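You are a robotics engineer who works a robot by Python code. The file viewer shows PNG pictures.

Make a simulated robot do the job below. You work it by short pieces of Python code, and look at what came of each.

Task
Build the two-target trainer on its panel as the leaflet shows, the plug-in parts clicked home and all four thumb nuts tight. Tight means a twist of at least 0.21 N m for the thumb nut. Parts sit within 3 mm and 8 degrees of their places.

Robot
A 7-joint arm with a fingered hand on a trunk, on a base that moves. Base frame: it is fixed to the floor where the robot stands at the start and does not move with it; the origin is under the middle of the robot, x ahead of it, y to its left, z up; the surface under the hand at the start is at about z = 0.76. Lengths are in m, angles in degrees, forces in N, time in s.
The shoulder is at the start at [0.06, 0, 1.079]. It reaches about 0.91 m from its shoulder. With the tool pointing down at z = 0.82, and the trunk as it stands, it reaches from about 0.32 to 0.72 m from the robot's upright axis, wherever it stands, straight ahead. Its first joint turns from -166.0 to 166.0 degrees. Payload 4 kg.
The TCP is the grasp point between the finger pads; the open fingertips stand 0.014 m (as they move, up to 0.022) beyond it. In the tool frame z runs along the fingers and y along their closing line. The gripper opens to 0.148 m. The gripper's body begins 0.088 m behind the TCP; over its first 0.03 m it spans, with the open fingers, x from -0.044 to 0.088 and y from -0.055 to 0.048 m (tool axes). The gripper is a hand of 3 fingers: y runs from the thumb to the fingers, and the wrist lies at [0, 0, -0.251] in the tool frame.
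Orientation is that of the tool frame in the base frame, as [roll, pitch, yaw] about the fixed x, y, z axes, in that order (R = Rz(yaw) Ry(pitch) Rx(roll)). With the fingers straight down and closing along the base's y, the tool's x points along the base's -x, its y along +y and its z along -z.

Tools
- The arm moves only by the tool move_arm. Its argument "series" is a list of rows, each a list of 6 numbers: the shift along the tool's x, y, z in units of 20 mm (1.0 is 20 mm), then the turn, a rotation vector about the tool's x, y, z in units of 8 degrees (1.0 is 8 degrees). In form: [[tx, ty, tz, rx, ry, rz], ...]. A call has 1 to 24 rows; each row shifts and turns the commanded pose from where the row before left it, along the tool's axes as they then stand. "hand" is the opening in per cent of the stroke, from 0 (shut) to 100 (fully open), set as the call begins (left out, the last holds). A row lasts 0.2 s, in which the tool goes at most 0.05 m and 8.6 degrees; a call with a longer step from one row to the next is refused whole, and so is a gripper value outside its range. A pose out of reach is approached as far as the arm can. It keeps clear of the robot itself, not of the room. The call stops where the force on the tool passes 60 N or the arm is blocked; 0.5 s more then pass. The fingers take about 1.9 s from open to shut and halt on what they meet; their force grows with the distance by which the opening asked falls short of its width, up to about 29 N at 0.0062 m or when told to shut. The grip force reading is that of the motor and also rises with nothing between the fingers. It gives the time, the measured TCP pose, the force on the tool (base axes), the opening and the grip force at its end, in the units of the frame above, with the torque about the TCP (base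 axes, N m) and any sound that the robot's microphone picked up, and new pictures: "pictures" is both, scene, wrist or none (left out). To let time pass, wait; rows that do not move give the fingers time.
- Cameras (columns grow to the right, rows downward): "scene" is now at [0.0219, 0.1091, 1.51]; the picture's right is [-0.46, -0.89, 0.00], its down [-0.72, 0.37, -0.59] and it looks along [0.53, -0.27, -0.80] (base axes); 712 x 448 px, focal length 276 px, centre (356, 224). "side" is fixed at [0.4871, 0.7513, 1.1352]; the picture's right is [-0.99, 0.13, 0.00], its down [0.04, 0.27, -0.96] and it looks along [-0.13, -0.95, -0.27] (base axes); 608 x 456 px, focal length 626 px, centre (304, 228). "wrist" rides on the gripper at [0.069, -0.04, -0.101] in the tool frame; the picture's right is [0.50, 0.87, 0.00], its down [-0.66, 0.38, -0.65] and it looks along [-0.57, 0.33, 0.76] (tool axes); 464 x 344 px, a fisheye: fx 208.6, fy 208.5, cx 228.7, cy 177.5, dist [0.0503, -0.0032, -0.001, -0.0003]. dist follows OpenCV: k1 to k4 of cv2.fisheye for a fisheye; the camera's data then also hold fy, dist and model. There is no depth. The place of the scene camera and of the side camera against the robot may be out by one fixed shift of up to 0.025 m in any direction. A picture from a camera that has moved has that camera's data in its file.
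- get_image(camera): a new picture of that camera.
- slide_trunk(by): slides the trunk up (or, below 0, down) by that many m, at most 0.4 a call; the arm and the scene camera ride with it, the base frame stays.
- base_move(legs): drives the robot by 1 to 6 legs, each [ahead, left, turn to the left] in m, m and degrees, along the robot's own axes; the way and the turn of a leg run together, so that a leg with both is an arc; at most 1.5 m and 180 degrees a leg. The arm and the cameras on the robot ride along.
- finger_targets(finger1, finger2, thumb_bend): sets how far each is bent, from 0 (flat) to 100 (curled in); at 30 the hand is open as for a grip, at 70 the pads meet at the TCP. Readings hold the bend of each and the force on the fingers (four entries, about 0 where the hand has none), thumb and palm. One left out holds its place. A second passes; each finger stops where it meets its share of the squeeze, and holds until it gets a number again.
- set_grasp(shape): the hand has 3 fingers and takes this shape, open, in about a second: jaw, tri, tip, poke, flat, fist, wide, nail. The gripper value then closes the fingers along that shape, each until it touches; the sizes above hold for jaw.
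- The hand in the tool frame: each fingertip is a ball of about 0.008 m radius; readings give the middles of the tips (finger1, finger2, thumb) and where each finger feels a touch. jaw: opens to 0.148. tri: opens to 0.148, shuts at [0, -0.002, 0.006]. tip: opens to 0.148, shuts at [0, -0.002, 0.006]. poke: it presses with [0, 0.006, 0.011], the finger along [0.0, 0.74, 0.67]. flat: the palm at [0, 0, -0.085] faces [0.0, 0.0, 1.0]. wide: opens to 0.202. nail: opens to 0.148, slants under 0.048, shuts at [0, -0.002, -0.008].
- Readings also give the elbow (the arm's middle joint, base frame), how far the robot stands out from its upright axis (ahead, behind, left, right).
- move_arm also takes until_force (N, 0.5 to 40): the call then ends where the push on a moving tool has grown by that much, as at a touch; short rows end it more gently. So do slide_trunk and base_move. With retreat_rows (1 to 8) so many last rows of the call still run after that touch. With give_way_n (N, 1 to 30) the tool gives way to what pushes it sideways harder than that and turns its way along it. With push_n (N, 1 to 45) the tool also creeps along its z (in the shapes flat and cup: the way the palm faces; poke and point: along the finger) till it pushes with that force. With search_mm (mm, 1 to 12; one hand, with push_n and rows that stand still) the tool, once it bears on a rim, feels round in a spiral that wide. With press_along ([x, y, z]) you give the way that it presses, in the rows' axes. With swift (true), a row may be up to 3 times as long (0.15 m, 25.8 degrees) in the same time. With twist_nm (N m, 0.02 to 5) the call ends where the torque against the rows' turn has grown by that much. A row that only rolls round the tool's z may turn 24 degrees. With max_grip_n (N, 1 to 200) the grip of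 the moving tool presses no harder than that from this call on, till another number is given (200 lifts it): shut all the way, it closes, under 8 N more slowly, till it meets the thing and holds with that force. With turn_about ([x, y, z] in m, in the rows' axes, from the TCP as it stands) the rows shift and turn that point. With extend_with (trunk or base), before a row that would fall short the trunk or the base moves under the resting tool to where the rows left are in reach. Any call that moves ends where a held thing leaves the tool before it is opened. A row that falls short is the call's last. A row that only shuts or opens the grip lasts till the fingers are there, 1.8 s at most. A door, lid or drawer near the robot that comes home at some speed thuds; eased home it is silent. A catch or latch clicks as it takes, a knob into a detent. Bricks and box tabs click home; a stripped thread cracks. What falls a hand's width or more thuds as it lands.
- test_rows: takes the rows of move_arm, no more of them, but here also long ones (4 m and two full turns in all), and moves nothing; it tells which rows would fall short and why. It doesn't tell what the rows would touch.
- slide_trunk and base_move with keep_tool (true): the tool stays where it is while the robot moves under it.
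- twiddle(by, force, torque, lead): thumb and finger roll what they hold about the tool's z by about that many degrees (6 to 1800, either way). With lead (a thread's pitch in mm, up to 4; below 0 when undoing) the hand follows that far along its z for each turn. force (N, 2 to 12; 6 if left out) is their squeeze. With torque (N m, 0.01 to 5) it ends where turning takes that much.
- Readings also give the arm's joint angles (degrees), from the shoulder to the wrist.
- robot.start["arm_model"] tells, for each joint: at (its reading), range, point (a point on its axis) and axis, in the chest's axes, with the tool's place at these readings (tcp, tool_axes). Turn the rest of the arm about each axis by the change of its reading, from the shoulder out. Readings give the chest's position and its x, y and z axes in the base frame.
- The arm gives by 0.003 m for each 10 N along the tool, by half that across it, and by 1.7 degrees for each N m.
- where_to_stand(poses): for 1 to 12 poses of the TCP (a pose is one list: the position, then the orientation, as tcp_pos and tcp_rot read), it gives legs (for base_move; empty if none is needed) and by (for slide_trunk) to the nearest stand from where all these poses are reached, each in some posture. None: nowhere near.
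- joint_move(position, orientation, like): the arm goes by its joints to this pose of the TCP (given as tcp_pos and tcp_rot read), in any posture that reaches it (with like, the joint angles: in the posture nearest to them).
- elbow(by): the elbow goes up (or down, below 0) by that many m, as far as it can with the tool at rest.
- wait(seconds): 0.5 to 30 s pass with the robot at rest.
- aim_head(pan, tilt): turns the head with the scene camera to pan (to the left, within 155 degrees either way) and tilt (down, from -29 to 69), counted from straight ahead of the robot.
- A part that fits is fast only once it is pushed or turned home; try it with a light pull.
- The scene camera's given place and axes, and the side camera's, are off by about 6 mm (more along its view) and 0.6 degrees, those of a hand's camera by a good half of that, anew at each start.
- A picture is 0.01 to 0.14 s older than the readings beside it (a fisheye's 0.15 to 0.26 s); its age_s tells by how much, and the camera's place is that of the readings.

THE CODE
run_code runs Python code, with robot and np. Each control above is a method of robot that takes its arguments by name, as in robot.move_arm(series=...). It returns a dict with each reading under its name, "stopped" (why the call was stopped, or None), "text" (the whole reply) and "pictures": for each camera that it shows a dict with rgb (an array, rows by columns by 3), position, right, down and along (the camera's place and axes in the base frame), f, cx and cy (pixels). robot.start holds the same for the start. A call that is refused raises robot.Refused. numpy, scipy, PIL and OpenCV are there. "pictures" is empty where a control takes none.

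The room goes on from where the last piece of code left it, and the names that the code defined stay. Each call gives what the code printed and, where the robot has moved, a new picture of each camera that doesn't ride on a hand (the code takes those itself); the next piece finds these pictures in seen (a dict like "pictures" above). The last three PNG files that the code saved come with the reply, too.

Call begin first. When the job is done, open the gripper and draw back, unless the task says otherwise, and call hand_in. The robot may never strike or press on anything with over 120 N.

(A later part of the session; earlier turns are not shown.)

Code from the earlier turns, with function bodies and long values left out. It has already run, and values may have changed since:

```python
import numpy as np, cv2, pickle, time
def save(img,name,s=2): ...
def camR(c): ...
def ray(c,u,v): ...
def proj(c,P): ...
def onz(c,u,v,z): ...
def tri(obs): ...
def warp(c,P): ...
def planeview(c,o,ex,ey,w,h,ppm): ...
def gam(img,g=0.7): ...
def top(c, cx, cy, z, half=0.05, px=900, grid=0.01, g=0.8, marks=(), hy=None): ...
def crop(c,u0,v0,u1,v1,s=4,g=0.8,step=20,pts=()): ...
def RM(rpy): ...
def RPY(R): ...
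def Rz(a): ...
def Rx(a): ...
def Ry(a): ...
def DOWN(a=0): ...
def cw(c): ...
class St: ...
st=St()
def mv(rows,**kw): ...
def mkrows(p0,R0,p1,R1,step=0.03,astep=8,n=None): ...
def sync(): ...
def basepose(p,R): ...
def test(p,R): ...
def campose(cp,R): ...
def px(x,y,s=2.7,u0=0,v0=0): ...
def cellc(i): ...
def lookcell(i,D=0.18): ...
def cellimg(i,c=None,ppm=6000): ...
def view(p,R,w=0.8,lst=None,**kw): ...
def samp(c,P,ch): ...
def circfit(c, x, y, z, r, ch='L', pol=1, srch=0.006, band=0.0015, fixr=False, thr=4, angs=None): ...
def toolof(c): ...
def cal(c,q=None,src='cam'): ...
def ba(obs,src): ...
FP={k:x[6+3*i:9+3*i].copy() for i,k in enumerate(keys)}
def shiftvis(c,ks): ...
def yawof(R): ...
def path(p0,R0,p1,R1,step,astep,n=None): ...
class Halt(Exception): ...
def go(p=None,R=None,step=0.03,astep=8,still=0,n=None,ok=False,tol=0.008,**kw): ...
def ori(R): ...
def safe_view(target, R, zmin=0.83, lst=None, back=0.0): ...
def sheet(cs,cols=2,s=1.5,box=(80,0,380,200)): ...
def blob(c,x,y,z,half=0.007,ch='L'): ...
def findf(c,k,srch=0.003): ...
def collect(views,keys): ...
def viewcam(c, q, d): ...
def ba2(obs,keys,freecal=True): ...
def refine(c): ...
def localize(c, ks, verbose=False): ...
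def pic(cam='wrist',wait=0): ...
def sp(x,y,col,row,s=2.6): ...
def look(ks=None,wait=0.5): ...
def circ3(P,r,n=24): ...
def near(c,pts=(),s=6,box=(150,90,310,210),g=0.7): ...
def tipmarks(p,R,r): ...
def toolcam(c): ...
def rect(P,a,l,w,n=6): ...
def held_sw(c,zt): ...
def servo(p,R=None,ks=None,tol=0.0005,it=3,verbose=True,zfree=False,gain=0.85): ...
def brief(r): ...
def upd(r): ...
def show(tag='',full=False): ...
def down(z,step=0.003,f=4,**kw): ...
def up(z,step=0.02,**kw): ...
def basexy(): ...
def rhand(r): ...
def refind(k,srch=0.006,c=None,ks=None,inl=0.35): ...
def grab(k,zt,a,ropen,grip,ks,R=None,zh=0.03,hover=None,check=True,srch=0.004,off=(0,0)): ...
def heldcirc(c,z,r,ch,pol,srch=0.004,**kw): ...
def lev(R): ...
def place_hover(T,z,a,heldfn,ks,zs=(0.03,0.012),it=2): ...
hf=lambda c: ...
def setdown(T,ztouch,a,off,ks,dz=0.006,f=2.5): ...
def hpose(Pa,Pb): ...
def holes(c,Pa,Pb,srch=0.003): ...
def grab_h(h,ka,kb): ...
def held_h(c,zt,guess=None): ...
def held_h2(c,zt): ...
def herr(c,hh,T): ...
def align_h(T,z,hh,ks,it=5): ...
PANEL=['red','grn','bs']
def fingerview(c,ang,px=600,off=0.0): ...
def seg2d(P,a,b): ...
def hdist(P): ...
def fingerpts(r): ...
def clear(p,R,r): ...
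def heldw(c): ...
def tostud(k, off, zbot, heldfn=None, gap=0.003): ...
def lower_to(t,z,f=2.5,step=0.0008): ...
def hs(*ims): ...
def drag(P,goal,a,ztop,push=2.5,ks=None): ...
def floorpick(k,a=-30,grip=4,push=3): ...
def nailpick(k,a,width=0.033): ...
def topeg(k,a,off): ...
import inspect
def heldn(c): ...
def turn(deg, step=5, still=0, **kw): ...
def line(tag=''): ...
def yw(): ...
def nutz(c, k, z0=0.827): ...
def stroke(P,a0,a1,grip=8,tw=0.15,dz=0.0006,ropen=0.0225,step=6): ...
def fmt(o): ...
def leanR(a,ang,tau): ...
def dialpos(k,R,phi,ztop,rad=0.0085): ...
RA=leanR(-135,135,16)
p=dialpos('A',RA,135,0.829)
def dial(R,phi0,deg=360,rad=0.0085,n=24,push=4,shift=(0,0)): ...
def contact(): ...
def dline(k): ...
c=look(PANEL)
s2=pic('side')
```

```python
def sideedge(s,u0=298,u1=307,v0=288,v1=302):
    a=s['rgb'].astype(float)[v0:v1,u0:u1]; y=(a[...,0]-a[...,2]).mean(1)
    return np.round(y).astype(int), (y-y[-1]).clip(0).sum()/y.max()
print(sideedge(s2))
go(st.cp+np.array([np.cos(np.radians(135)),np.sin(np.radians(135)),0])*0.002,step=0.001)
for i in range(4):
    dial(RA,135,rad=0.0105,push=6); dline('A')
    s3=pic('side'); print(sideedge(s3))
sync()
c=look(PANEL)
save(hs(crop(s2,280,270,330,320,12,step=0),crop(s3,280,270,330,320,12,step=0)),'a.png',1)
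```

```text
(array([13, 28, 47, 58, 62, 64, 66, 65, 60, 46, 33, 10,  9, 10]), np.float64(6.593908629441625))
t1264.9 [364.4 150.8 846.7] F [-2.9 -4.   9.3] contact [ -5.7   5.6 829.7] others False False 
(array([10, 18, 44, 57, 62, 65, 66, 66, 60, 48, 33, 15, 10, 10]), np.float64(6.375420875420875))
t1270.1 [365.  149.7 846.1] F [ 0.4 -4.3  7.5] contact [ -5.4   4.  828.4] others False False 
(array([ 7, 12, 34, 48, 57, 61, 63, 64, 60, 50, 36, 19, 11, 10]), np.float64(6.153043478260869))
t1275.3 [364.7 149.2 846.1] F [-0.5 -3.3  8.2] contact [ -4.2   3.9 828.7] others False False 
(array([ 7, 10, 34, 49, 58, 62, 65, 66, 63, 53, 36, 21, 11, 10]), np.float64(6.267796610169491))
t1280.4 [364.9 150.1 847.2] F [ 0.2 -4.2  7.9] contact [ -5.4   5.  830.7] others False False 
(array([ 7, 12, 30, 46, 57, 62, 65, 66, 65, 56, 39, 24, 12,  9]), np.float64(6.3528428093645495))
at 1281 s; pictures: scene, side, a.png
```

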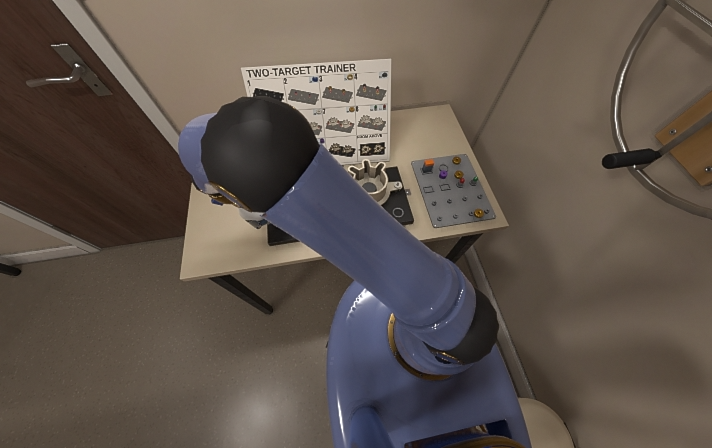

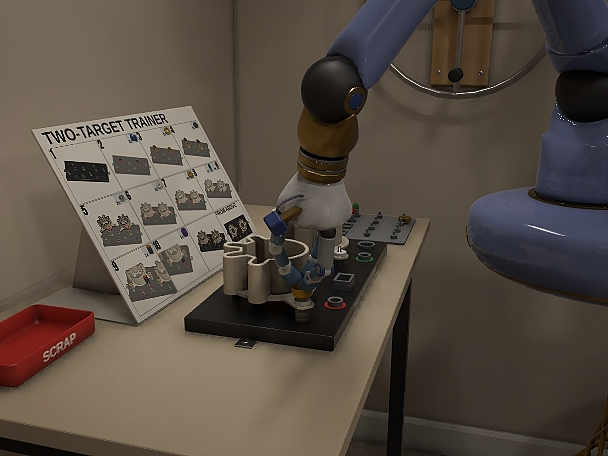

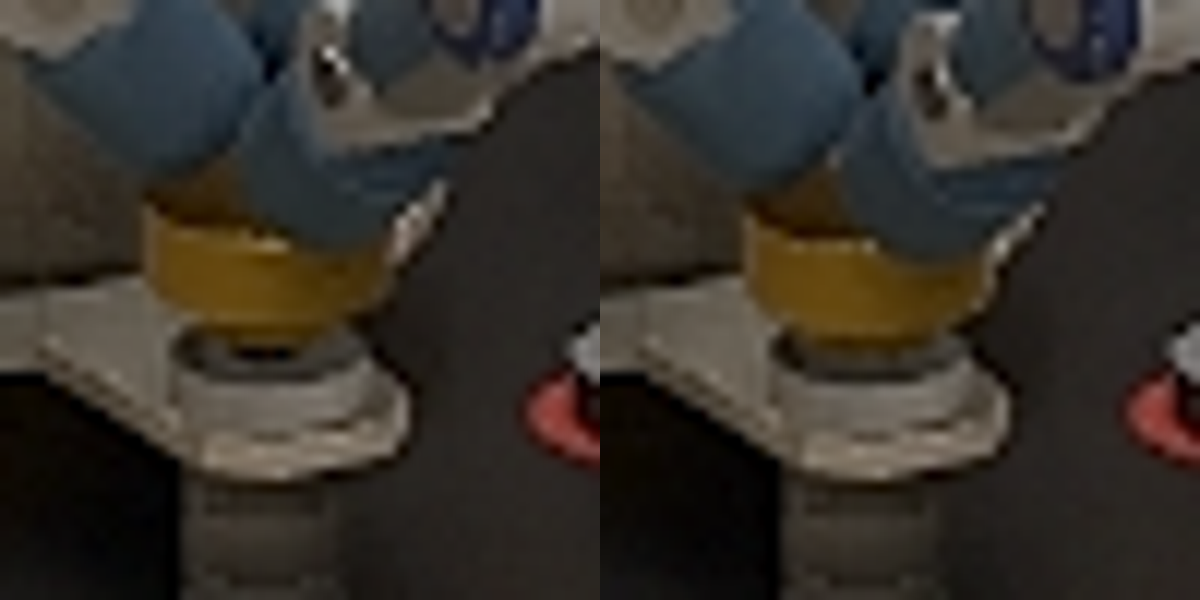

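```python
def sideedge(s,u0=298,u1=307,v0=288,v1=304):
    a=s['rgb'].astype(float)[v0:v1,u0:u1]; y=(a[...,0]-a[...,2]).mean(1)
    i=int(np.argmax(y)); return round(v0+i+((y[i:]-10).clip(0)/(y[i]-10)).sum(),2)
print(sideedge(s2),sideedge(s3))
go(st.cp+np.array([np.cos(np.radians(135)),np.sin(np.radians(135)),0])*0.0015,step=0.001)
for i in range(8):
    dial(RA,135-45*i,deg=45,rad=0.012,n=3,push=5); dline('A')
for i in range(4):
    dial(RA,135,rad=0.012,push=5); dline('A')
    s3=pic('side'); print(sideedge(s3))
sync()
save(hs(crop(s2,280,270,330,320,12,step=0),crop(s3,280,270,330,320,12,step=0)),'a.png',1)
```

```text
298.14 298.75
t1282.7 [372.5 154.4 847.8] F [-2.8 -2.2  6.6] contact [  1.    9.7 829.4] others False False 
t1283.8 [380.6 153.9 847.7] F [-2.2  0.8  4.4] contact [  6.8   8.3 828. ] others False False 
t1284.8 [384.  144.9 847.1] F [-0.1  2.3  3.2] contact [ 11.9  -1.3 829.3] others False False 
t1285.9 [380.5 135.3 845.8] F [0.8 0.2 3.7] contact [ 10.7 -10.8 831.4] others False False 
t1287.0 [374.9 131.4 845.3] F [ 3.3 -2.4  2.6] contact [  8.8 -11.8 831.4] others False False 
t1288.0 [364.4 133.9 845.1] F [ 1.9 -2.1  8.2] contact [ -4.1 -11.8 828.9] others False False 
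t1289.0 [362.4 143.5 846.3] F [-0.4 -1.5  7.2] contact [ -7.9  -0.6 829.2] others False False 
t1290.1 [363.4 151.6 847. ] F [-0.6 -2.7  5.7] contact [ -8.1   7.1 828.3] others False False 
t1295.3 [363.1 151.3 845.4] F [-0.8 -2.7  7. ] contact [ -7.3   6.4 827.6] others False False 
299.33
t1300.6 [363.6 151.2 847.1] F [-0.2 -3.9  6.6] contact [ -6.3   5.6 830.3] others False False 
299.32
t1305.9 [363.6 151.2 844.4] F [-0.4 -3.4  6. ] contact [ -5.9   6.3 827.8] others False False 
299.53
t1311.1 [363.2 151.2 845.3] F [-0.8 -4.1  7.5] contact [ -7.1   7.6 827.7] others False False 
299.84
at 1311 s; pictures: scene, side, a.png
```

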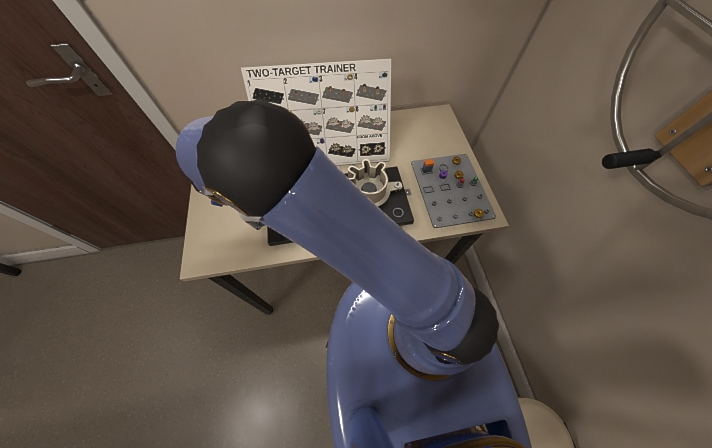

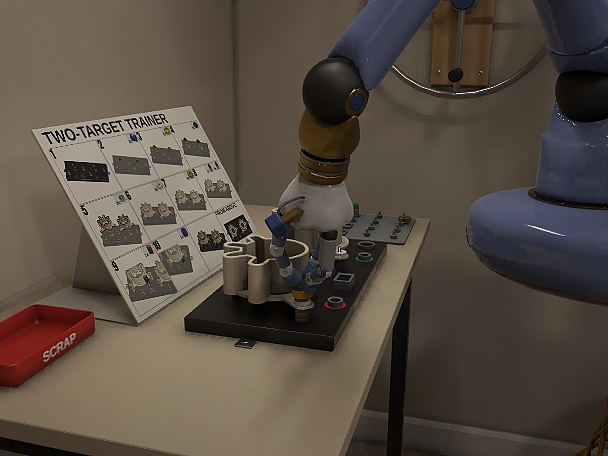

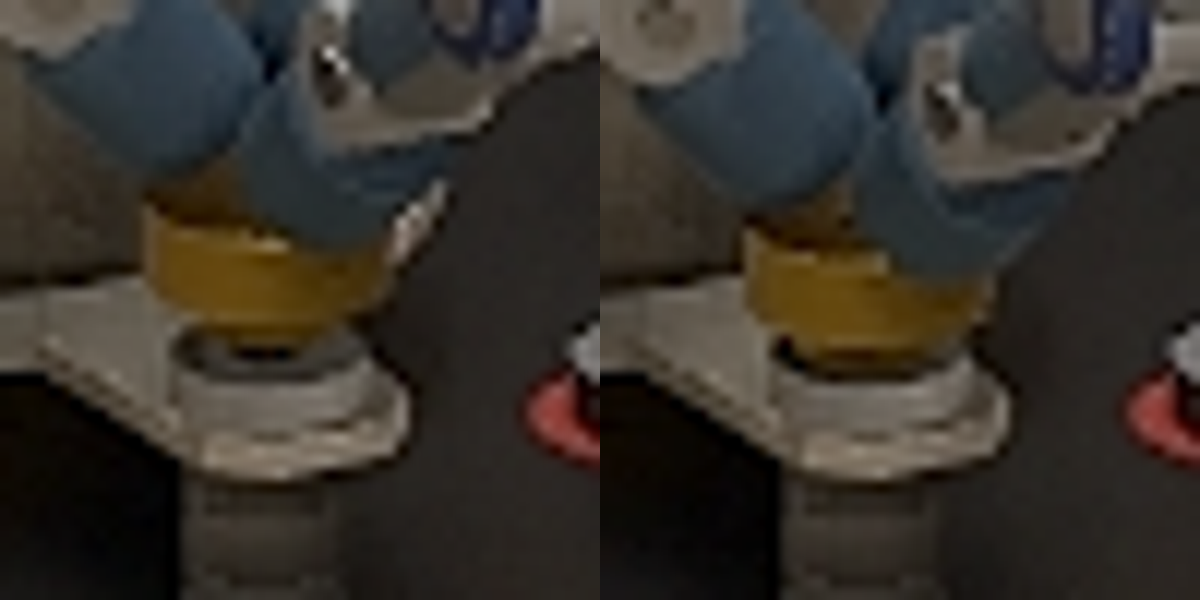

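```python
dial(RA,135,rad=0.0115,push=5,shift=(-0.0015,0.0017)); dline('A'); print(sideedge(pic('side')))
es=[]
for i in range(10):
    dial(RA,135,rad=0.0115,push=5); dline('A')
    s3=pic('side'); es.append(sideedge(s3)); print(es[-1])
    if len(es)>=4 and es[-1]-es[-4]<0.12: break
sync()
save(hs(crop(s2,280,270,330,320,12,step=0),crop(s3,280,270,330,320,12,step=0)),'a.png',1)
```

```text
t1316.4 [361.2 153.  843.8] F [-0.5 -4.3  6.5] contact [ -8.6   6.8 827.9] others False False 
300.06
t1321.6 [362.7 152.  843.6] F [-0.  -4.2  6. ] contact [ -7.6   6.3 827.2] others False False 
300.24
t1326.9 [361.7 153.  844.5] F [-1.4 -4.4  7.5] contact [ -8.5   9.1 827.5] others False False 
300.12
t1332.0 [362.3 153.9 843.7] F [-2.  -4.8  8.6] contact [ -7.9   7.7 826.4] others False False 
300.15
t1337.2 [362.4 154.5 843.8] F [ 0.5 -3.8  6.8] contact [ -8.1   8.2 826.5] others False False 
300.17
at 1337 s; pictures: scene, side, a.png
```

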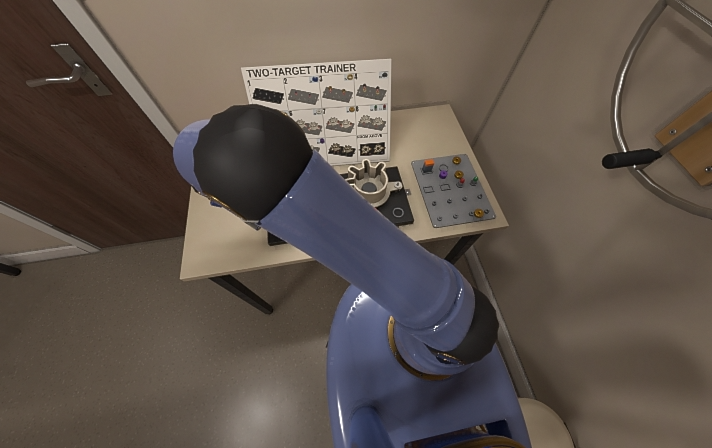

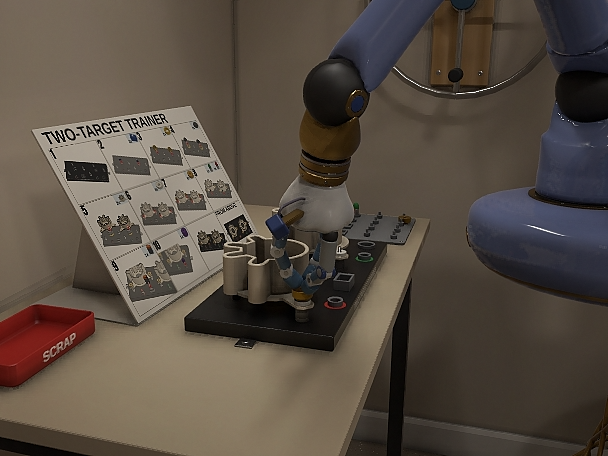

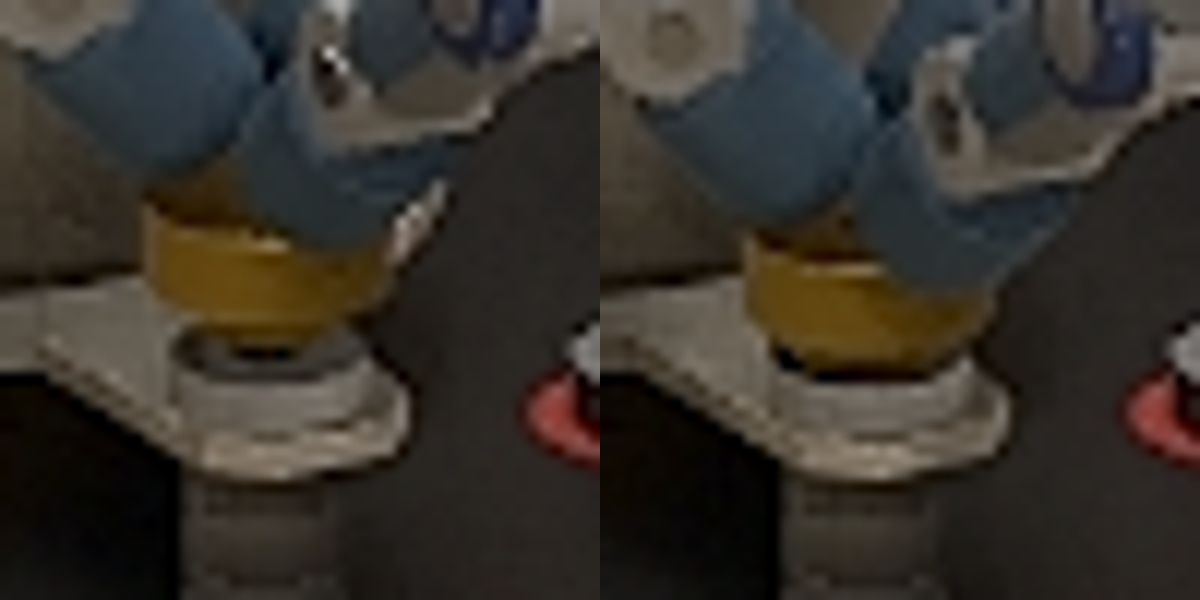

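```python
go(st.cp+[0,0,0.015],step=0.004); up(0.90,0.015)
go([*FP['sA'][:2],0.91],DOWN(-135),astep=4)
go(None,DOWN(-65),hand=rhand(0.026)); go(None,DOWN(0))
go([*FP['sA'][:2],0.86],step=0.01); c=look(PANEL); print(nutz(c,'A'))
PA=np.array([0.3665,0.1497,0.8295])
servo(PA+[0,0,0.015],DOWN(0),PANEL,it=1)
r=down(PA[2],0.003,f=3)
c=servo(PA,DOWN(0),PANEL,it=2); print(nutz(c,'A')); show(full=True)
go(PA,DOWN(5),astep=3,until_force=3)
mv([[0]*6]*4,hand=0,max_grip_n=22); show('grip',True)
def creep(P,a0,a1,tmax,da=2):
    log=[]
    for a in np.arange(a0-da,a1-1e-6,-da):
        go(P,DOWN(a),still=1); T=st.T[2]; log.append((round(yw(),1),round(float(T),2)))
        if T>=tmax: break
    print(log,'F',np.round(st.F,1)); return T
T=creep(PA,5,-9,0.28); show(full=True)
c=look(PANEL); save(near(c,s=5,box=(150,90,310,230)),'a.png',1)
```

```text
(np.float64(0.8267223310626002), -3.1232918848091975e-05, np.float64(0.7361111111111112), np.float64(0.013664852429575271))
servo 1 err [1.  0.3 0.7] 0.51 ['red'] at [365.5 149.4 843.8]
servo 2 err [-0.3  0.7  0.2] 0.45 ['red'] at [366.8 149.  829.3]
(np.float64(0.8262440999537064), -0.0003238437220429362, np.float64(0.6805555555555556), np.float64(0.013722379322945824))
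 t 1352.8 p [366.1 147.7 829.5] yaw 0.2 z [ 0.007  0.005 -1.   ] F [ 0.   0.2 -0.5] mF [-0.06, 0.26, -0.23] T [0.02 0.01 0.01] w 0.0349 g 0.1 []
   tips [[0.0234, 0.0135, 0.0057], [-0.0224, 0.0127, 0.0057], [0.0007, -0.0259, 0.0062]] touch None ff [0.1, 0.0, 0.0, 0.1, 0.0, 0.0] q [-23.2, 42.5, 21.2, 101.0, -22.3, 40.3, -33.5]
grip t 1355.5 p [366.6 148.2 830.1] yaw 5.2 z [ 0.005  0.    -1.   ] F [ 0.4 -1.8 -0.1] mF [-0.6, -0.62, 0.07] T [-0.01 -0.01  0.06] w 0.022 g 22.0 []
   tips [[0.0156, 0.0089, 0.0055], [-0.0159, 0.0096, 0.0046], [0.0005, -0.0181, 0.0061]] touch [[0.011, 0.0072, 0.0061], [-0.012, 0.0068, 0.0051], [-0.0005, -0.0126, 0.0063]] ff [20.4, 19.1, 0.0, 0.0, 21.9, 0.0] q [-22.4, 42.7, 22.3, 101.1, -23.5, 40.6, -37.4]
[(3.2, 0.06), (1.2, 0.05), (-0.6, 0.08), (-2.5, 0.09), (-4.9, 0.08), (-6.7, 0.08), (-8.8, 0.07)] F [-1.2 -0.4  0.7]
 t 1359.2 p [366.7 148.4 830.2] yaw -8.8 z [ 0.005 -0.001 -1.   ] F [-1.2 -0.4  0.7] mF None T [-0.   -0.04  0.07] w 0.0219 g 22.3 []
   tips [[0.0159, 0.0079, 0.0059], [-0.016, 0.0102, 0.0051], [0.0005, -0.0181, 0.0061]] touch [[0.0108, 0.0072, 0.0057], [-0.0137, 0.0072, 0.0049], [0.0008, -0.0138, 0.0064]] ff [20.8, 19.6, 0.1, 0.0, 22.1, 0.1] q [-24.9, 42.2, 19.0, 100.8, -20.0, 40.3, -26.1]
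at 1360 s; pictures: scene, side, a.png
```

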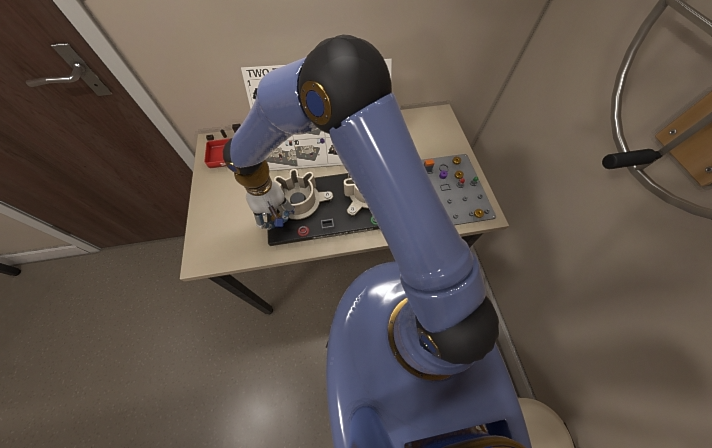

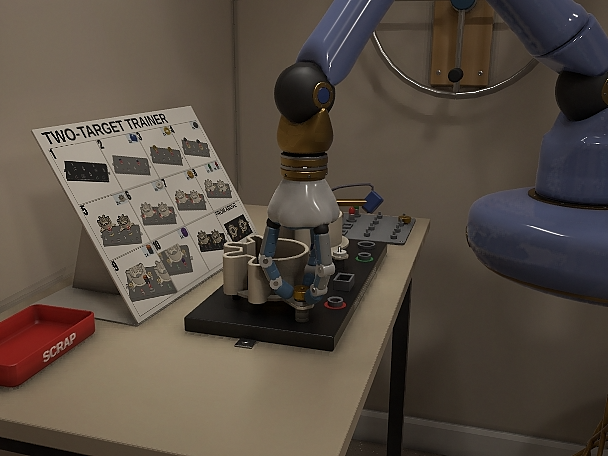

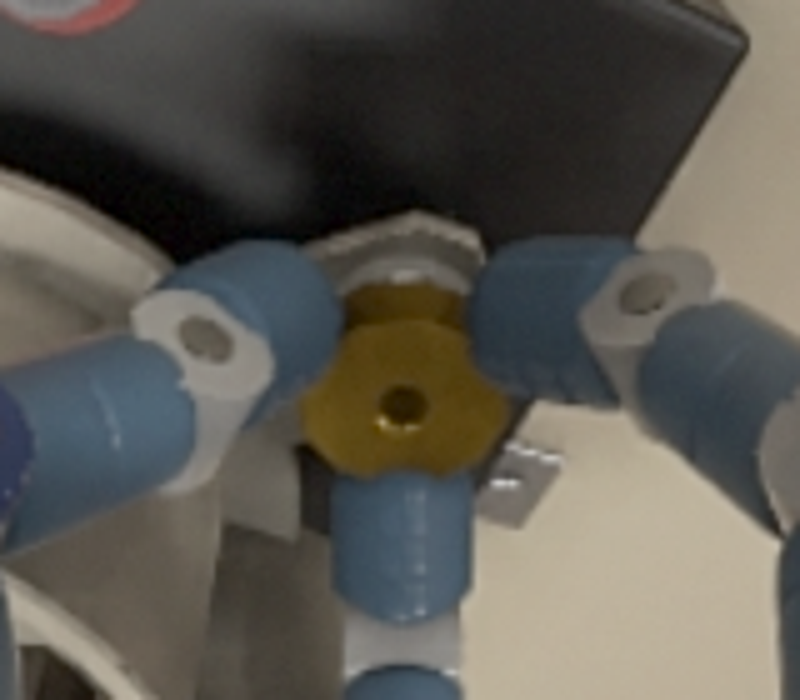

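```python
def ratchet(P,a0,a1,tmax,n,grip=22,ropen=0.0255,da=3):
    for i in range(n):
        mv([[0]*6]*3,hand=rhand(ropen)); ff=max(st.r['finger forces'])
        go(P,DOWN(a0),astep=6,still=1); ff2=max(st.r['finger forces']); Tz=st.T[2]
        mv([[0]*6]*2,hand=0,max_grip_n=grip)
        print('ff %.1f %.1f T0 %.2f g %.0f'%(ff,ff2,Tz,st.r['gripper_force']),end=' ')
        T=creep(P,a0,a1,tmax,da)
        if T>=tmax: return True
    return False
ok=ratchet(PA,4,-8,0.29,8); print(ok); show(full=True)
c=look(PANEL); print(np.round(c['tp']*1e3,1)); save(near(c,s=5,box=(150,90,310,230)),'a.png',1)
```

```text
ff 0.1 0.1 T0 0.02 g 15 [(1.1, 0.03), (-1.8, 0.07), (-4.7, 0.08), (-7.6, 0.05)] F [-0.9 -1.  -2.1]
ff 0.1 0.1 T0 -0.02 g 22 [(1.1, -0.02), (-1.7, 0.01), (-4.7, 0.11), (-7.5, 0.11)] F [ 1.8 -1.3 -4.4]
ff 0.1 0.1 T0 0.01 g 16 [(1.6, 0.02), (-1.7, 0.04), (-4.4, 0.09), (-7.5, 0.11)] F [ 0.6  2.  -0.3]
ff 0.1 0.1 T0 0.01 g 22 [(1.2, 0.11), (-1.5, 0.12), (-4.8, 0.08), (-7.5, 0.14)] F [ 1.6 -0.4 -0.2]
ff 0.0 0.1 T0 0.01 g 22 [(1.0, 0.05), (-1.9, 0.1), (-4.6, 0.1), (-7.5, 0.14)] F [ 1.9 -1.1 -0.4]
ff 0.1 0.1 T0 0.01 g 22 [(1.3, -0.02), (-1.8, 0.01), (-4.6, 0.09), (-7.7, 0.12)] F [ 2.4 -0.8  0.2]
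ff 0.1 0.1 T0 -0.03 g 21 [(1.0, -0.05), (-1.7, -0.03), (-4.4, 0.08), (-7.5, 0.12)] F [ 2.7  0.2 -0.8]
ff 0.1 0.1 T0 -0.02 g 15 [(1.3, -0.02), (-1.6, -0.01), (-4.5, 0.08), (-7.6, 0.14)] F [-3.4 -1.2 -0.2]
False
 t 1415.1 p [365.6 149.9 830.4] yaw -7.6 z [ 0.002  0.001 -1.   ] F [-3.4 -1.2 -0.2] mF None T [-0.01  0.02  0.14] w 0.0246 g 22.1 []
   tips [[0.0158, 0.0065, 0.0051], [-0.0158, 0.011, 0.0052], [0.0005, -0.0183, 0.0054]] touch [[0.0116, 0.005, 0.0053], [-0.0119, 0.008, 0.0054], [-0.0003, -0.0144, 0.0053]] ff [20.2, 16.2, 0.1, 0.1, 19.2, 0.0] q [-24.6, 42.2, 19.3, 100.9, -20.1, 40.1, -27.2]
[365.6 149.9 829.8]
at 1416 s; pictures: scene, side, a.png
```

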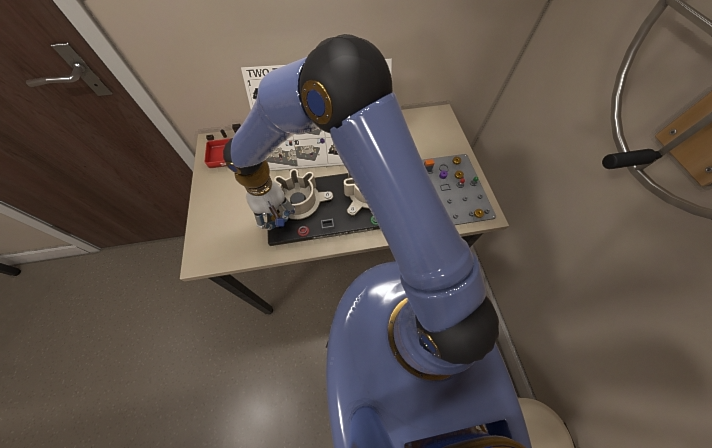

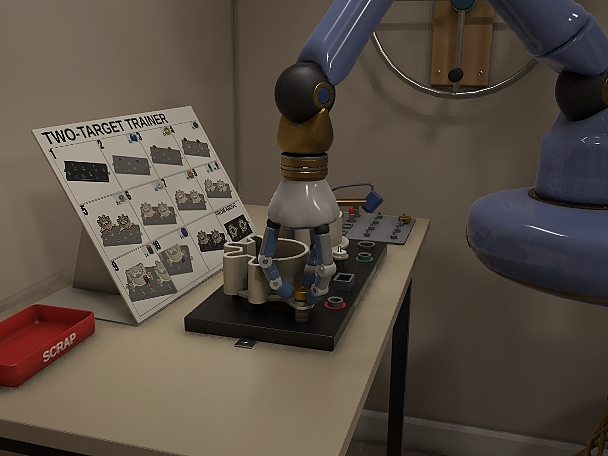

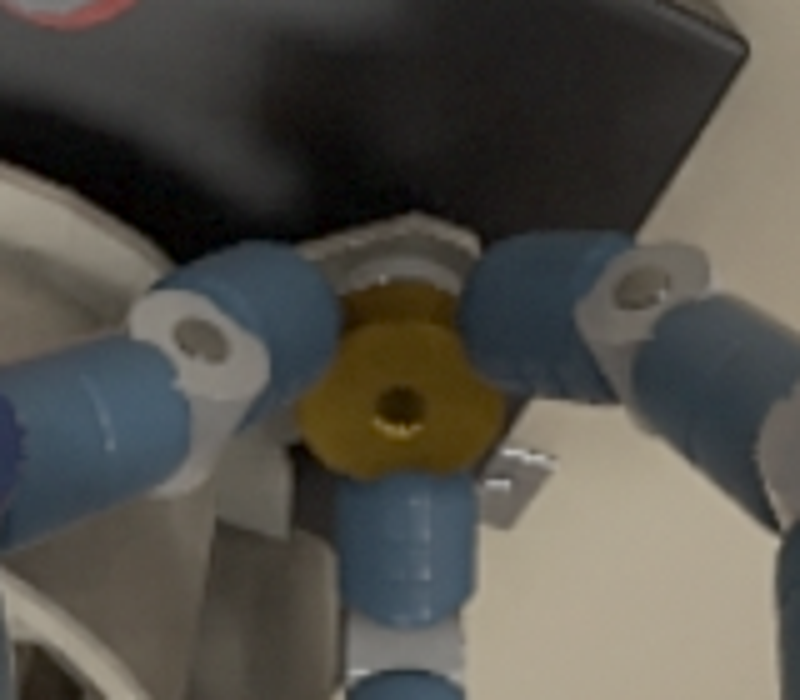

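```python
go(PA,DOWN(-1),astep=3); mv([[0]*6]*3,hand=rhand(0.0255)); show(full=True)
NTOP=0.8267
def gpose(k,a,rel,tau,top=NTOP,depth=None):
    # hand at yaw a, leaning by tau toward the world angle a+rel; the tips' centre lies on the stud's axis
    R=leanR(a,a+rel,tau)
    hi=max((R@np.array([0.02*np.cos(x),0.02*np.sin(x),0]))[2] for x in np.radians([30,150,270]))
    C=np.array([*FP['s'+k][:2],top-(0.003+hi if depth is None else depth)])
    return C-R@np.array([0,0,0.0065]),R
A=np.arange(-70,71,2)
def window(k,rel,tau,m=0.0015):
    cg=np.array([clear(*gpose(k,a,rel,tau),0.0185) for a in A]); co=np.array([clear(*gpose(k,a,rel,tau),0.025) for a in A])
    best=(0,)
    for i in range(len(A)):
        if co[i]<m: continue
        j=i
        while j>0 and cg[j-1]>=m: j-=1
        jo=i
        while jo>0 and co[jo-1]>=m: jo-=1
        best=max(best,(int(A[i]-A[j]),int(A[i]),int(A[j]),int(A[jo])))
    return best
for k in 'ABD':
    for tau in (0,6,9,12):
        res=sorted([(window(k,rel,tau),rel) for rel in (range(0,360,15) if tau else [0])],reverse=True)[:4]
        print(k,tau,res)
```

```text
t 1418.9 p [364.5 149.8 829.6] yaw -1.0 z [-0.    -0.002 -1.   ] F [0.  0.2 0.3] mF [-0.66, 0.12, -1.05] T [-0.03 -0.03  0.02] w 0.035 g 0.0 []
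   tips [[0.0217, 0.0124, 0.0061], [-0.0218, 0.0126, 0.0059], [-0.0002, -0.0257, 0.0059]] touch None ff [0.1, 0.0, 0.0, 0.0, 0.0, 0.1] q [-23.5, 42.6, 20.9, 100.7, -21.7, 40.7, -32.7]
A 0 [((20, 6, -14, -8), 0)]
A 6 [((54, 10, -44, -14), 165), ((52, 10, -42, -14), 180), ((50, 8, -42, -14), 195), ((48, 6, -42, -14), 210)]
A 9 [((60, 14, -46, -16), 150), ((58, 12, -46, -18), 165), ((58, 12, -46, -20), 180), ((56, 10, -46, -22), 195)]
A 12 [((68, 18, -50, -20), 150), ((66, 16, -50, -24), 165), ((64, 14, -50, -44), 180), ((62, 12, -50, -42), 195)]
B 0 [((2, -20, -22, -20), 0)]
B 6 [((6, -12, -18, -16), 135), ((6, -14, -20, -18), 165), ((6, -16, -22, -20), 195), ((6, -18, -24, -22), 210)]
B 9 [((8, -10, -18, -16), 150), ((8, -16, -24, -22), 210), ((8, -18, -26, -24), 225), ((8, -20, -28, -24), 240)]
B 12 [((12, -18, -30, -26), 240), ((12, -20, -32, -28), 255), ((12, -22, -34, -28), 270), ((10, -12, -22, -20), 180)]
D 0 [((14, -8, -22, -20), 0)]
D 6 [((26, 0, -26, -24), 255), ((26, 0, -26, -24), 240), ((26, -2, -28, -24), 285), ((26, -2, -28, -24), 270)]
D 9 [((50, 24, -26, -24), 225), ((46, 22, -24, -22), 210), ((42, 20, -22, -22), 195), ((36, 8, -28, -26), 240)]
D 12 [((58, 28, -30, -28), 240), ((54, 26, -28, -26), 225), ((50, 24, -26, -24), 210), ((46, 22, -24, -22), 195)]
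at 1419 s; pictures: scene, side
```

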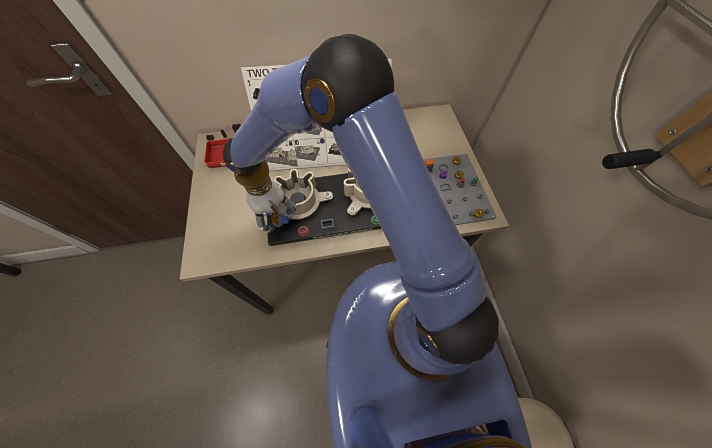

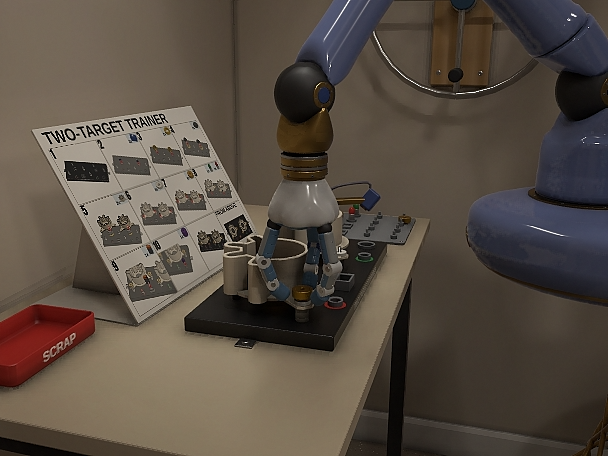

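```python
def wind(k,rel,tau,a0,a1,tmax,da=3,off=np.zeros(3)):
    log=[]
    for a in np.arange(a0-da,a1-1e-6,-da):
        p,R=gpose(k,a,rel,tau); go(p+off,R,still=1); T=st.T[2]; log.append((int(a),round(float(T),2)))
        if T>=tmax or np.linalg.norm(st.F)>14: break
    print(log,'F',np.round(st.F,1)); return T,a
def arc(k,rel,tau,a0,a1,off=np.zeros(3),da=6):
    n=max(1,int(np.ceil(abs(a1-a0)/da)))
    for a in np.linspace(a0,a1,n+1)[1:]:
        p,R=gpose(k,a,rel,tau); go(p+off,R)
c=look(PANEL); st.cp=c['tp'].copy()
p,R=gpose('A',0,165,9)
go(p+[0,0,0.001],R,astep=2,until_force=4)
arc('A',165,9,0,8)
p,R=gpose('A',8,165,9); c=servo(p,R,PANEL,it=2); show(full=True)
mv([[0]*6]*3,hand=0,max_grip_n=24); show('grip',True)
T,a=wind('A',165,9,8,-25,0.29); show(full=True)
c=look(PANEL); s3=pic('side'); save(hs(near(c,s=5,box=(150,90,310,230)),crop(s3,240,220,360,330,6,step=0)),'a.png',1)
```

```text
servo 2 err [ 0.4  0.6 -0.2] 0.35 ['red'] at [365.1 149.4 828.1]
 t 1424.6 p [365.4 148.3 827.9] yaw 8.1 z [ 0.16  -0.017 -0.987] F [-0.6  0.5 -0.1] mF [0.14, 0.08, -0.08] T [-0.02 -0.02 -0.02] w 0.0351 g 0.0 []
   tips [[0.0217, 0.0124, 0.0061], [-0.0218, 0.0126, 0.0059], [-0.0002, -0.0257, 0.0059]] touch None ff [0.1, 0.1, 0.0, 0.0, 0.0, 0.1] q [-30.9, 39.0, 15.1, 107.5, -31.9, 32.3, -28.6]
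grip t 1426.0 p [364.5 147.9 826.8] yaw 8.1 z [ 0.16  -0.015 -0.987] F [-1.3 -0.7  0.7] mF [-0.39, -0.47, -0.02] T [0.   0.   0.04] w 0.0239 g 16.6 []
   tips [[0.0163, 0.0086, 0.0055], [-0.0169, 0.0106, 0.0049], [0.0004, -0.0184, 0.0062]] touch [[0.0105, 0.0068, 0.0065], [-0.0136, 0.0071, 0.0052], [-0.001, -0.0141, 0.0043]] ff [13.5, 14.5, 0.1, 0.0, 15.7, 0.0] q [-30.9, 39.0, 15.1, 107.5, -31.9, 32.3, -28.6]
[(5, 0.05), (2, 0.09), (-1, 0.15), (-4, 0.15), (-7, 0.15), (-10, 0.12), (-13, 0.09), (-16, 0.08), (-19, 0.17), (-22, 0.18), (-25, 0.16)] F [ 0.7 -3.1 -0.3]
 t 1433.0 p [366.7 149.7 828. ] yaw -24.8 z [ 0.123 -0.095 -0.988] F [ 0.7 -3.1 -0.3] mF None T [0.03 0.09 0.16] w 0.024 g 24.5 []
   tips [[0.0163, 0.0078, 0.0049], [-0.0152, 0.0098, 0.0047], [0.0007, -0.0191, 0.006]] touch [[0.0117, 0.0052, 0.0061], [-0.0107, 0.0062, 0.0039], [-0.0001, -0.0152, 0.0047]] ff [22.2, 19.8, 0.0, 0.1, 25.6, 0.0] q [-37.8, 40.9, 7.9, 102.0, -22.8, 38.4, -3.2]
at 1433 s; pictures: scene, side, a.png
```

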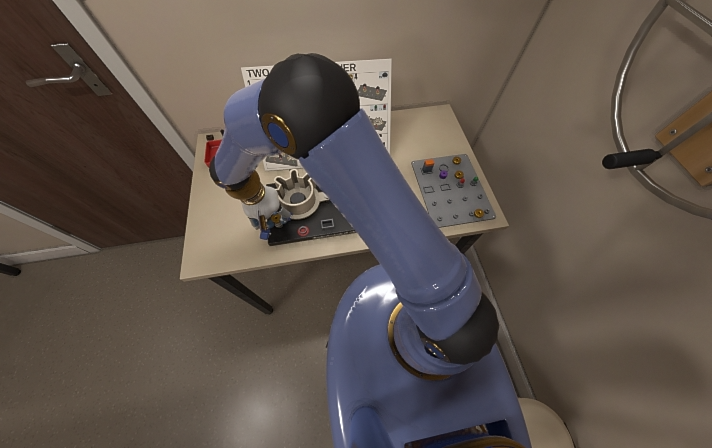

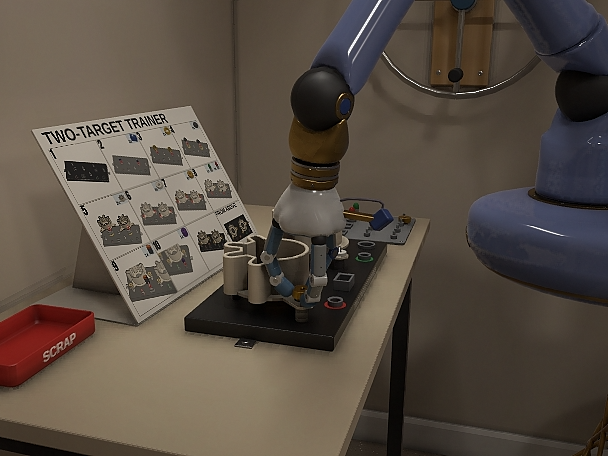

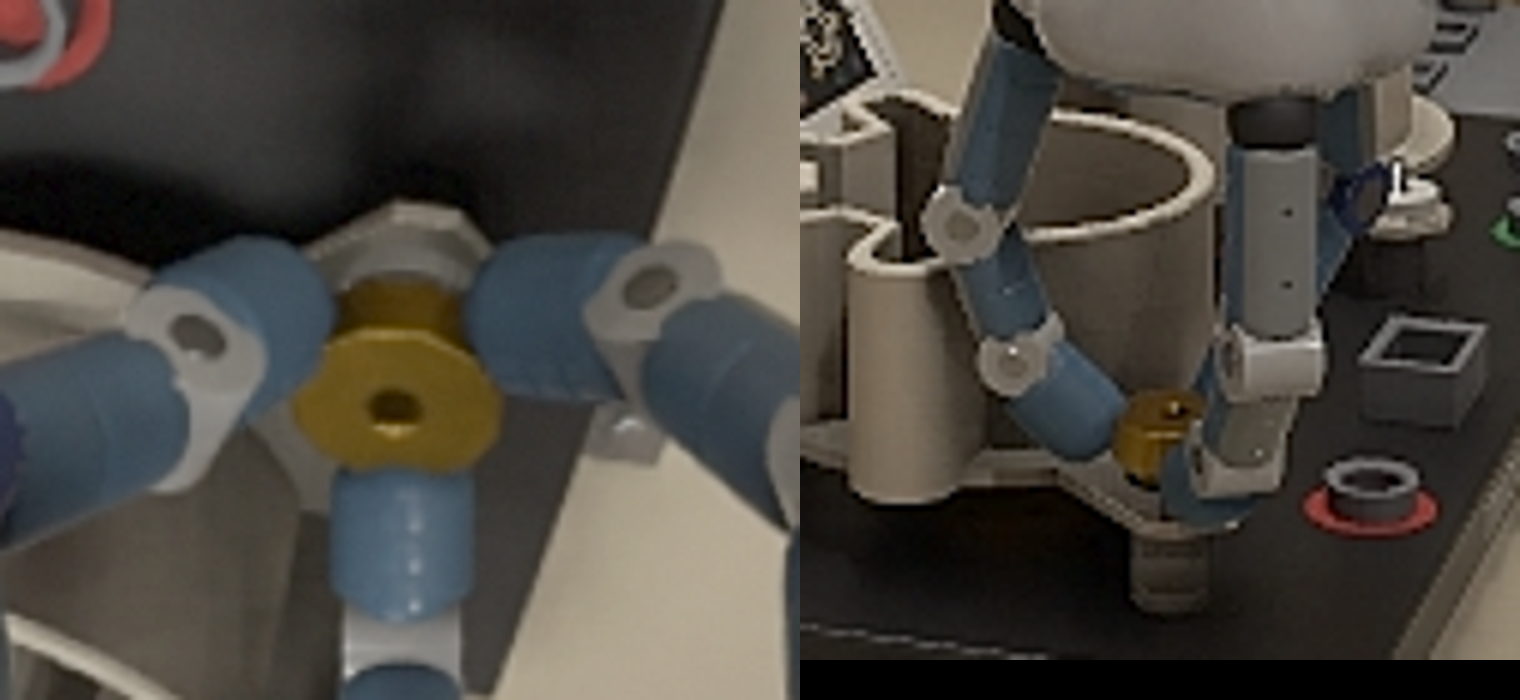

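```python
from scipy.ndimage import map_coordinates, gaussian_filter
def nutphase(c,k,z=None):
    nz=nutz(c,k); z=nz[0] if z is None else z
    f=circfit(c,*FP['s'+k][:2],z,0.0138,'Y',1,srch=0.002); x,y=f['P'][:2]
    ppm=20000.; half=0.02; n=int(2*half*ppm)
    img=planeview(c,np.array([x-half,y-half,z]),np.array([1.,0,0]),np.array([0,1.,0]),2*half,2*half,ppm).astype(float)
    Y=np.minimum(img[...,0],img[...,1]*1.3)-img[...,2]
    cam=c['position']; ca=np.degrees(np.arctan2(cam[1]-y,cam[0]-x))
    angs=np.array([a for a in np.arange(0,360,2.) if abs((a-ca+180)%360-180)>85]); rr=np.arange(0.011,0.0165,0.00005); E=[]
    for a in angs:
        pr=map_coordinates(Y,[(half+rr*np.sin(np.radians(a)))*ppm,(half+rr*np.cos(np.radians(a)))*ppm],order=1)
        hi,lo=pr[:15].mean(),pr[-15:].mean()
        E.append(rr[0]+((pr-lo)/(hi-lo)).clip(0,1).sum()*0.00005 if hi-lo>25 else np.nan)
    E=np.array(E); m=np.isfinite(E); t=np.radians(angs[m])
    M=np.c_[np.ones_like(t),np.cos(t),np.sin(t),np.cos(2*t),np.sin(2*t),np.cos(12*t),np.sin(12*t)]
    w=np.ones(m.sum())
    for i in range(5):
        co=np.linalg.lstsq(M*w[:,None],E[m]*w,rcond=None)[0]; res=E[m]-M@co; w=1/np.sqrt(1+(res/0.00015)**2)
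    return round(float(np.degrees(np.arctan2(co[6],co[5]))/12%30),1),round(float(np.hypot(co[5],co[6])*1e3),2),round(z*1e3,1)
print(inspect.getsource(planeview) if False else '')
arc('A',165,9,-25,-16,da=5); mv([[0]*6]*3,hand=rhand(0.0255)); c=look(PANEL); print(nutphase(c,'A'),st.r['finger forces'])
arc('A',165,9,-16,8); c=look(PANEL); print(nutphase(c,'A'),st.r['finger forces'])
i1=top(c,*FP['sA'][:2],0.8267,0.02,500,0.01)
mv([[0]*6]*4,hand=0,max_grip_n=24); c=look(PANEL); print(nutphase(c,'A'))
T,a=wind('A',165,9,8,-4,0.29); c=look(PANEL); print(nutphase(c,'A'))
if T<0.29:
    T,a=wind('A',165,9,-4,-16,0.29); c=look(PANEL); print(nutphase(c,'A'))
if T<0.29:
    T,a=wind('A',165,9,-16,-25,0.29); c=look(PANEL); print(nutphase(c,'A'))
save(hs(i1,top(c,*FP['sA'][:2],0.8267,0.02,500,0.01)),'a.png',1)
```

```text
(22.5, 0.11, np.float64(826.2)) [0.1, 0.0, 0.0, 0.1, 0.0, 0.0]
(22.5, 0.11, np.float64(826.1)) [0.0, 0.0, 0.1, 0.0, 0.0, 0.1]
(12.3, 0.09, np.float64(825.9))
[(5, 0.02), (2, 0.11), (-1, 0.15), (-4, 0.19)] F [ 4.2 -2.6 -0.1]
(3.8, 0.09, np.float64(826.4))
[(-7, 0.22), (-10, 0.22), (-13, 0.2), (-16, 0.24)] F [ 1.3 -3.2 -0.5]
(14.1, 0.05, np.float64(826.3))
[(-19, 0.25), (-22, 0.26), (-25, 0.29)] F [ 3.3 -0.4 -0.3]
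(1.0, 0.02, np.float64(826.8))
at 1451 s; pictures: scene, side, a.png
```

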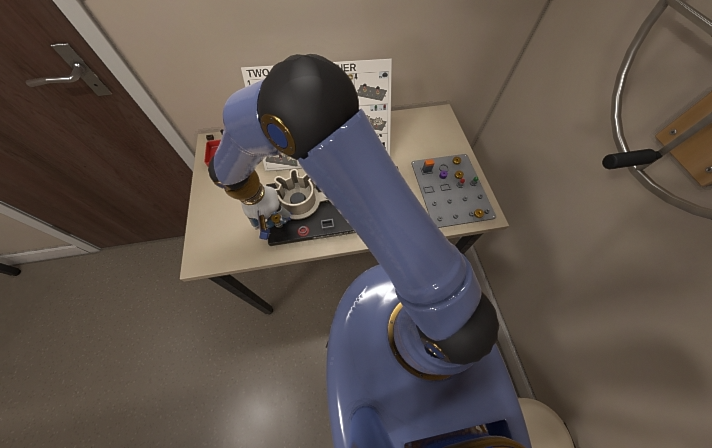

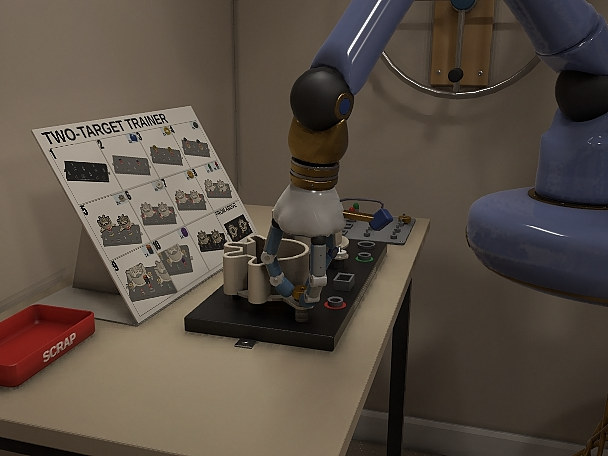

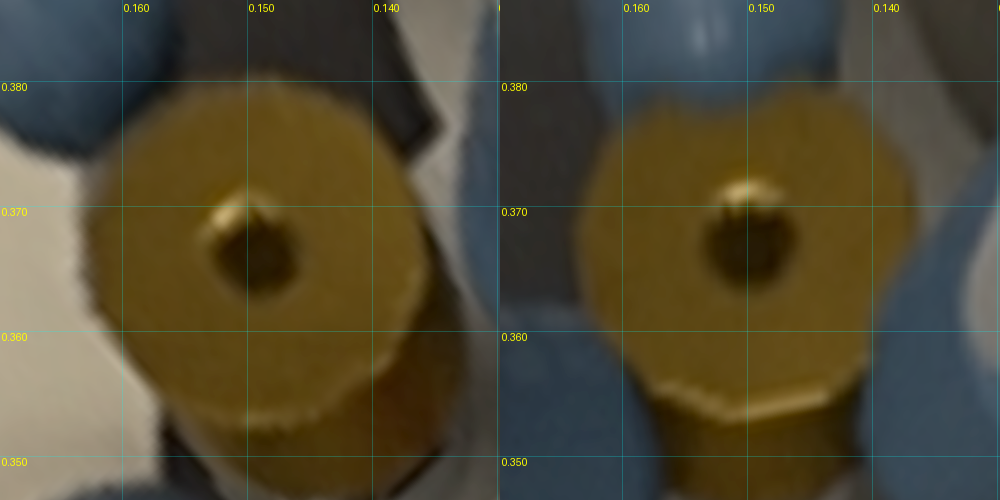

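```python
def meanT(n=5):
    Ts=[];Fs=[]
    for i in range(n):
        mv([[0]*6]); Ts.append(st.T.copy()); Fs.append(st.F.copy())
    return np.round(np.mean(Ts,0),3),np.round(np.std(Ts,0),3),np.round(np.mean(Fs,0),1)
print(meanT()); show(full=True)
arc('A',165,9,-25,-13,da=4); print(meanT(3)); mv([[0]*6]*3,hand=rhand(0.0255)); c=look(PANEL); print(nutphase(c,'A'),st.r['finger forces'])
arc('A',165,9,-13,8); c=look(PANEL); print(nutphase(c,'A'),np.round((c['tp']-gpose('A',8,165,9)[0])*1e3,1))
mv([[0]*6]*4,hand=0,max_grip_n=24)
T,a=wind('A',165,9,8,-25,0.26,da=2); print(meanT()); show(full=True)
arc('A',165,9,a,min(8,a+12),da=4); mv([[0]*6]*3,hand=rhand(0.0255)); arc('A',165,9,min(8,a+12),8)
c=look(PANEL); print(nutphase(c,'A'))
```

```text
(array([0.004, 0.08 , 0.26 ]), array([0.026, 0.014, 0.03 ]), array([ 3.2, -0.9,  0.4]))
 t 1452.0 p [367.6 151.  828.9] yaw -24.4 z [ 0.123 -0.099 -0.987] F [ 2.8 -0.6  0.3] mF [2.55, -1.93, 0.22] T [-0.01  0.06  0.31] w 0.0237 g 24.2 []
   tips [[0.0158, 0.0075, 0.0053], [-0.0154, 0.008, 0.0047], [0.0004, -0.0199, 0.0063]] touch [[0.0118, 0.0056, 0.0059], [-0.0113, 0.0047, 0.0048], [0.0001, -0.0157, 0.0062]] ff [21.5, 23.8, 0.1, 0.0, 25.4, 0.0] q [-38.0, 40.9, 7.8, 101.7, -22.9, 38.7, -3.3]
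(array([-0.024,  0.055, -0.07 ]), array([0.019, 0.017, 0.022]), array([-1.3, -2.9,  0.6]))
(25.9, 0.08, np.float64(826.0)) [0.0, 0.1, 0.0, 0.1, 0.0, 0.0]
(27.9, 0.12, np.float64(826.2)) [1.2 2.2 0.6]
[(6, 0.13), (4, 0.14), (2, 0.16), (0, 0.22), (-2, 0.23), (-4, 0.27)] F [ 5.2  1.  -1.7]
(array([0.034, 0.058, 0.238]), array([0.014, 0.011, 0.017]), array([ 5. ,  2. , -0.8]))
 t 1467.3 p [367.7 152.4 829. ] yaw -3.1 z [ 0.149 -0.046 -0.988] F [ 5.2  1.6 -0.8] mF [5.5, 0.25, -1.53] T [0.03 0.07 0.25] w 0.0243 g 23.6 []
   tips [[0.0146, 0.01, 0.0055], [-0.0116, 0.0073, 0.0039], [-0.0001, -0.021, 0.0057]] touch [[0.0111, 0.0065, 0.0058], [-0.0091, 0.0045, 0.0038], [0.0017, -0.0171, 0.0062]] ff [22.7, 17.2, 0.0, 0.1, 28.2, 0.1] q [-33.6, 39.8, 12.6, 104.8, -28.6, 34.9, -20.0]
(28.0, 0.11, np.float64(826.3))
at 1473 s; pictures: scene, side
```

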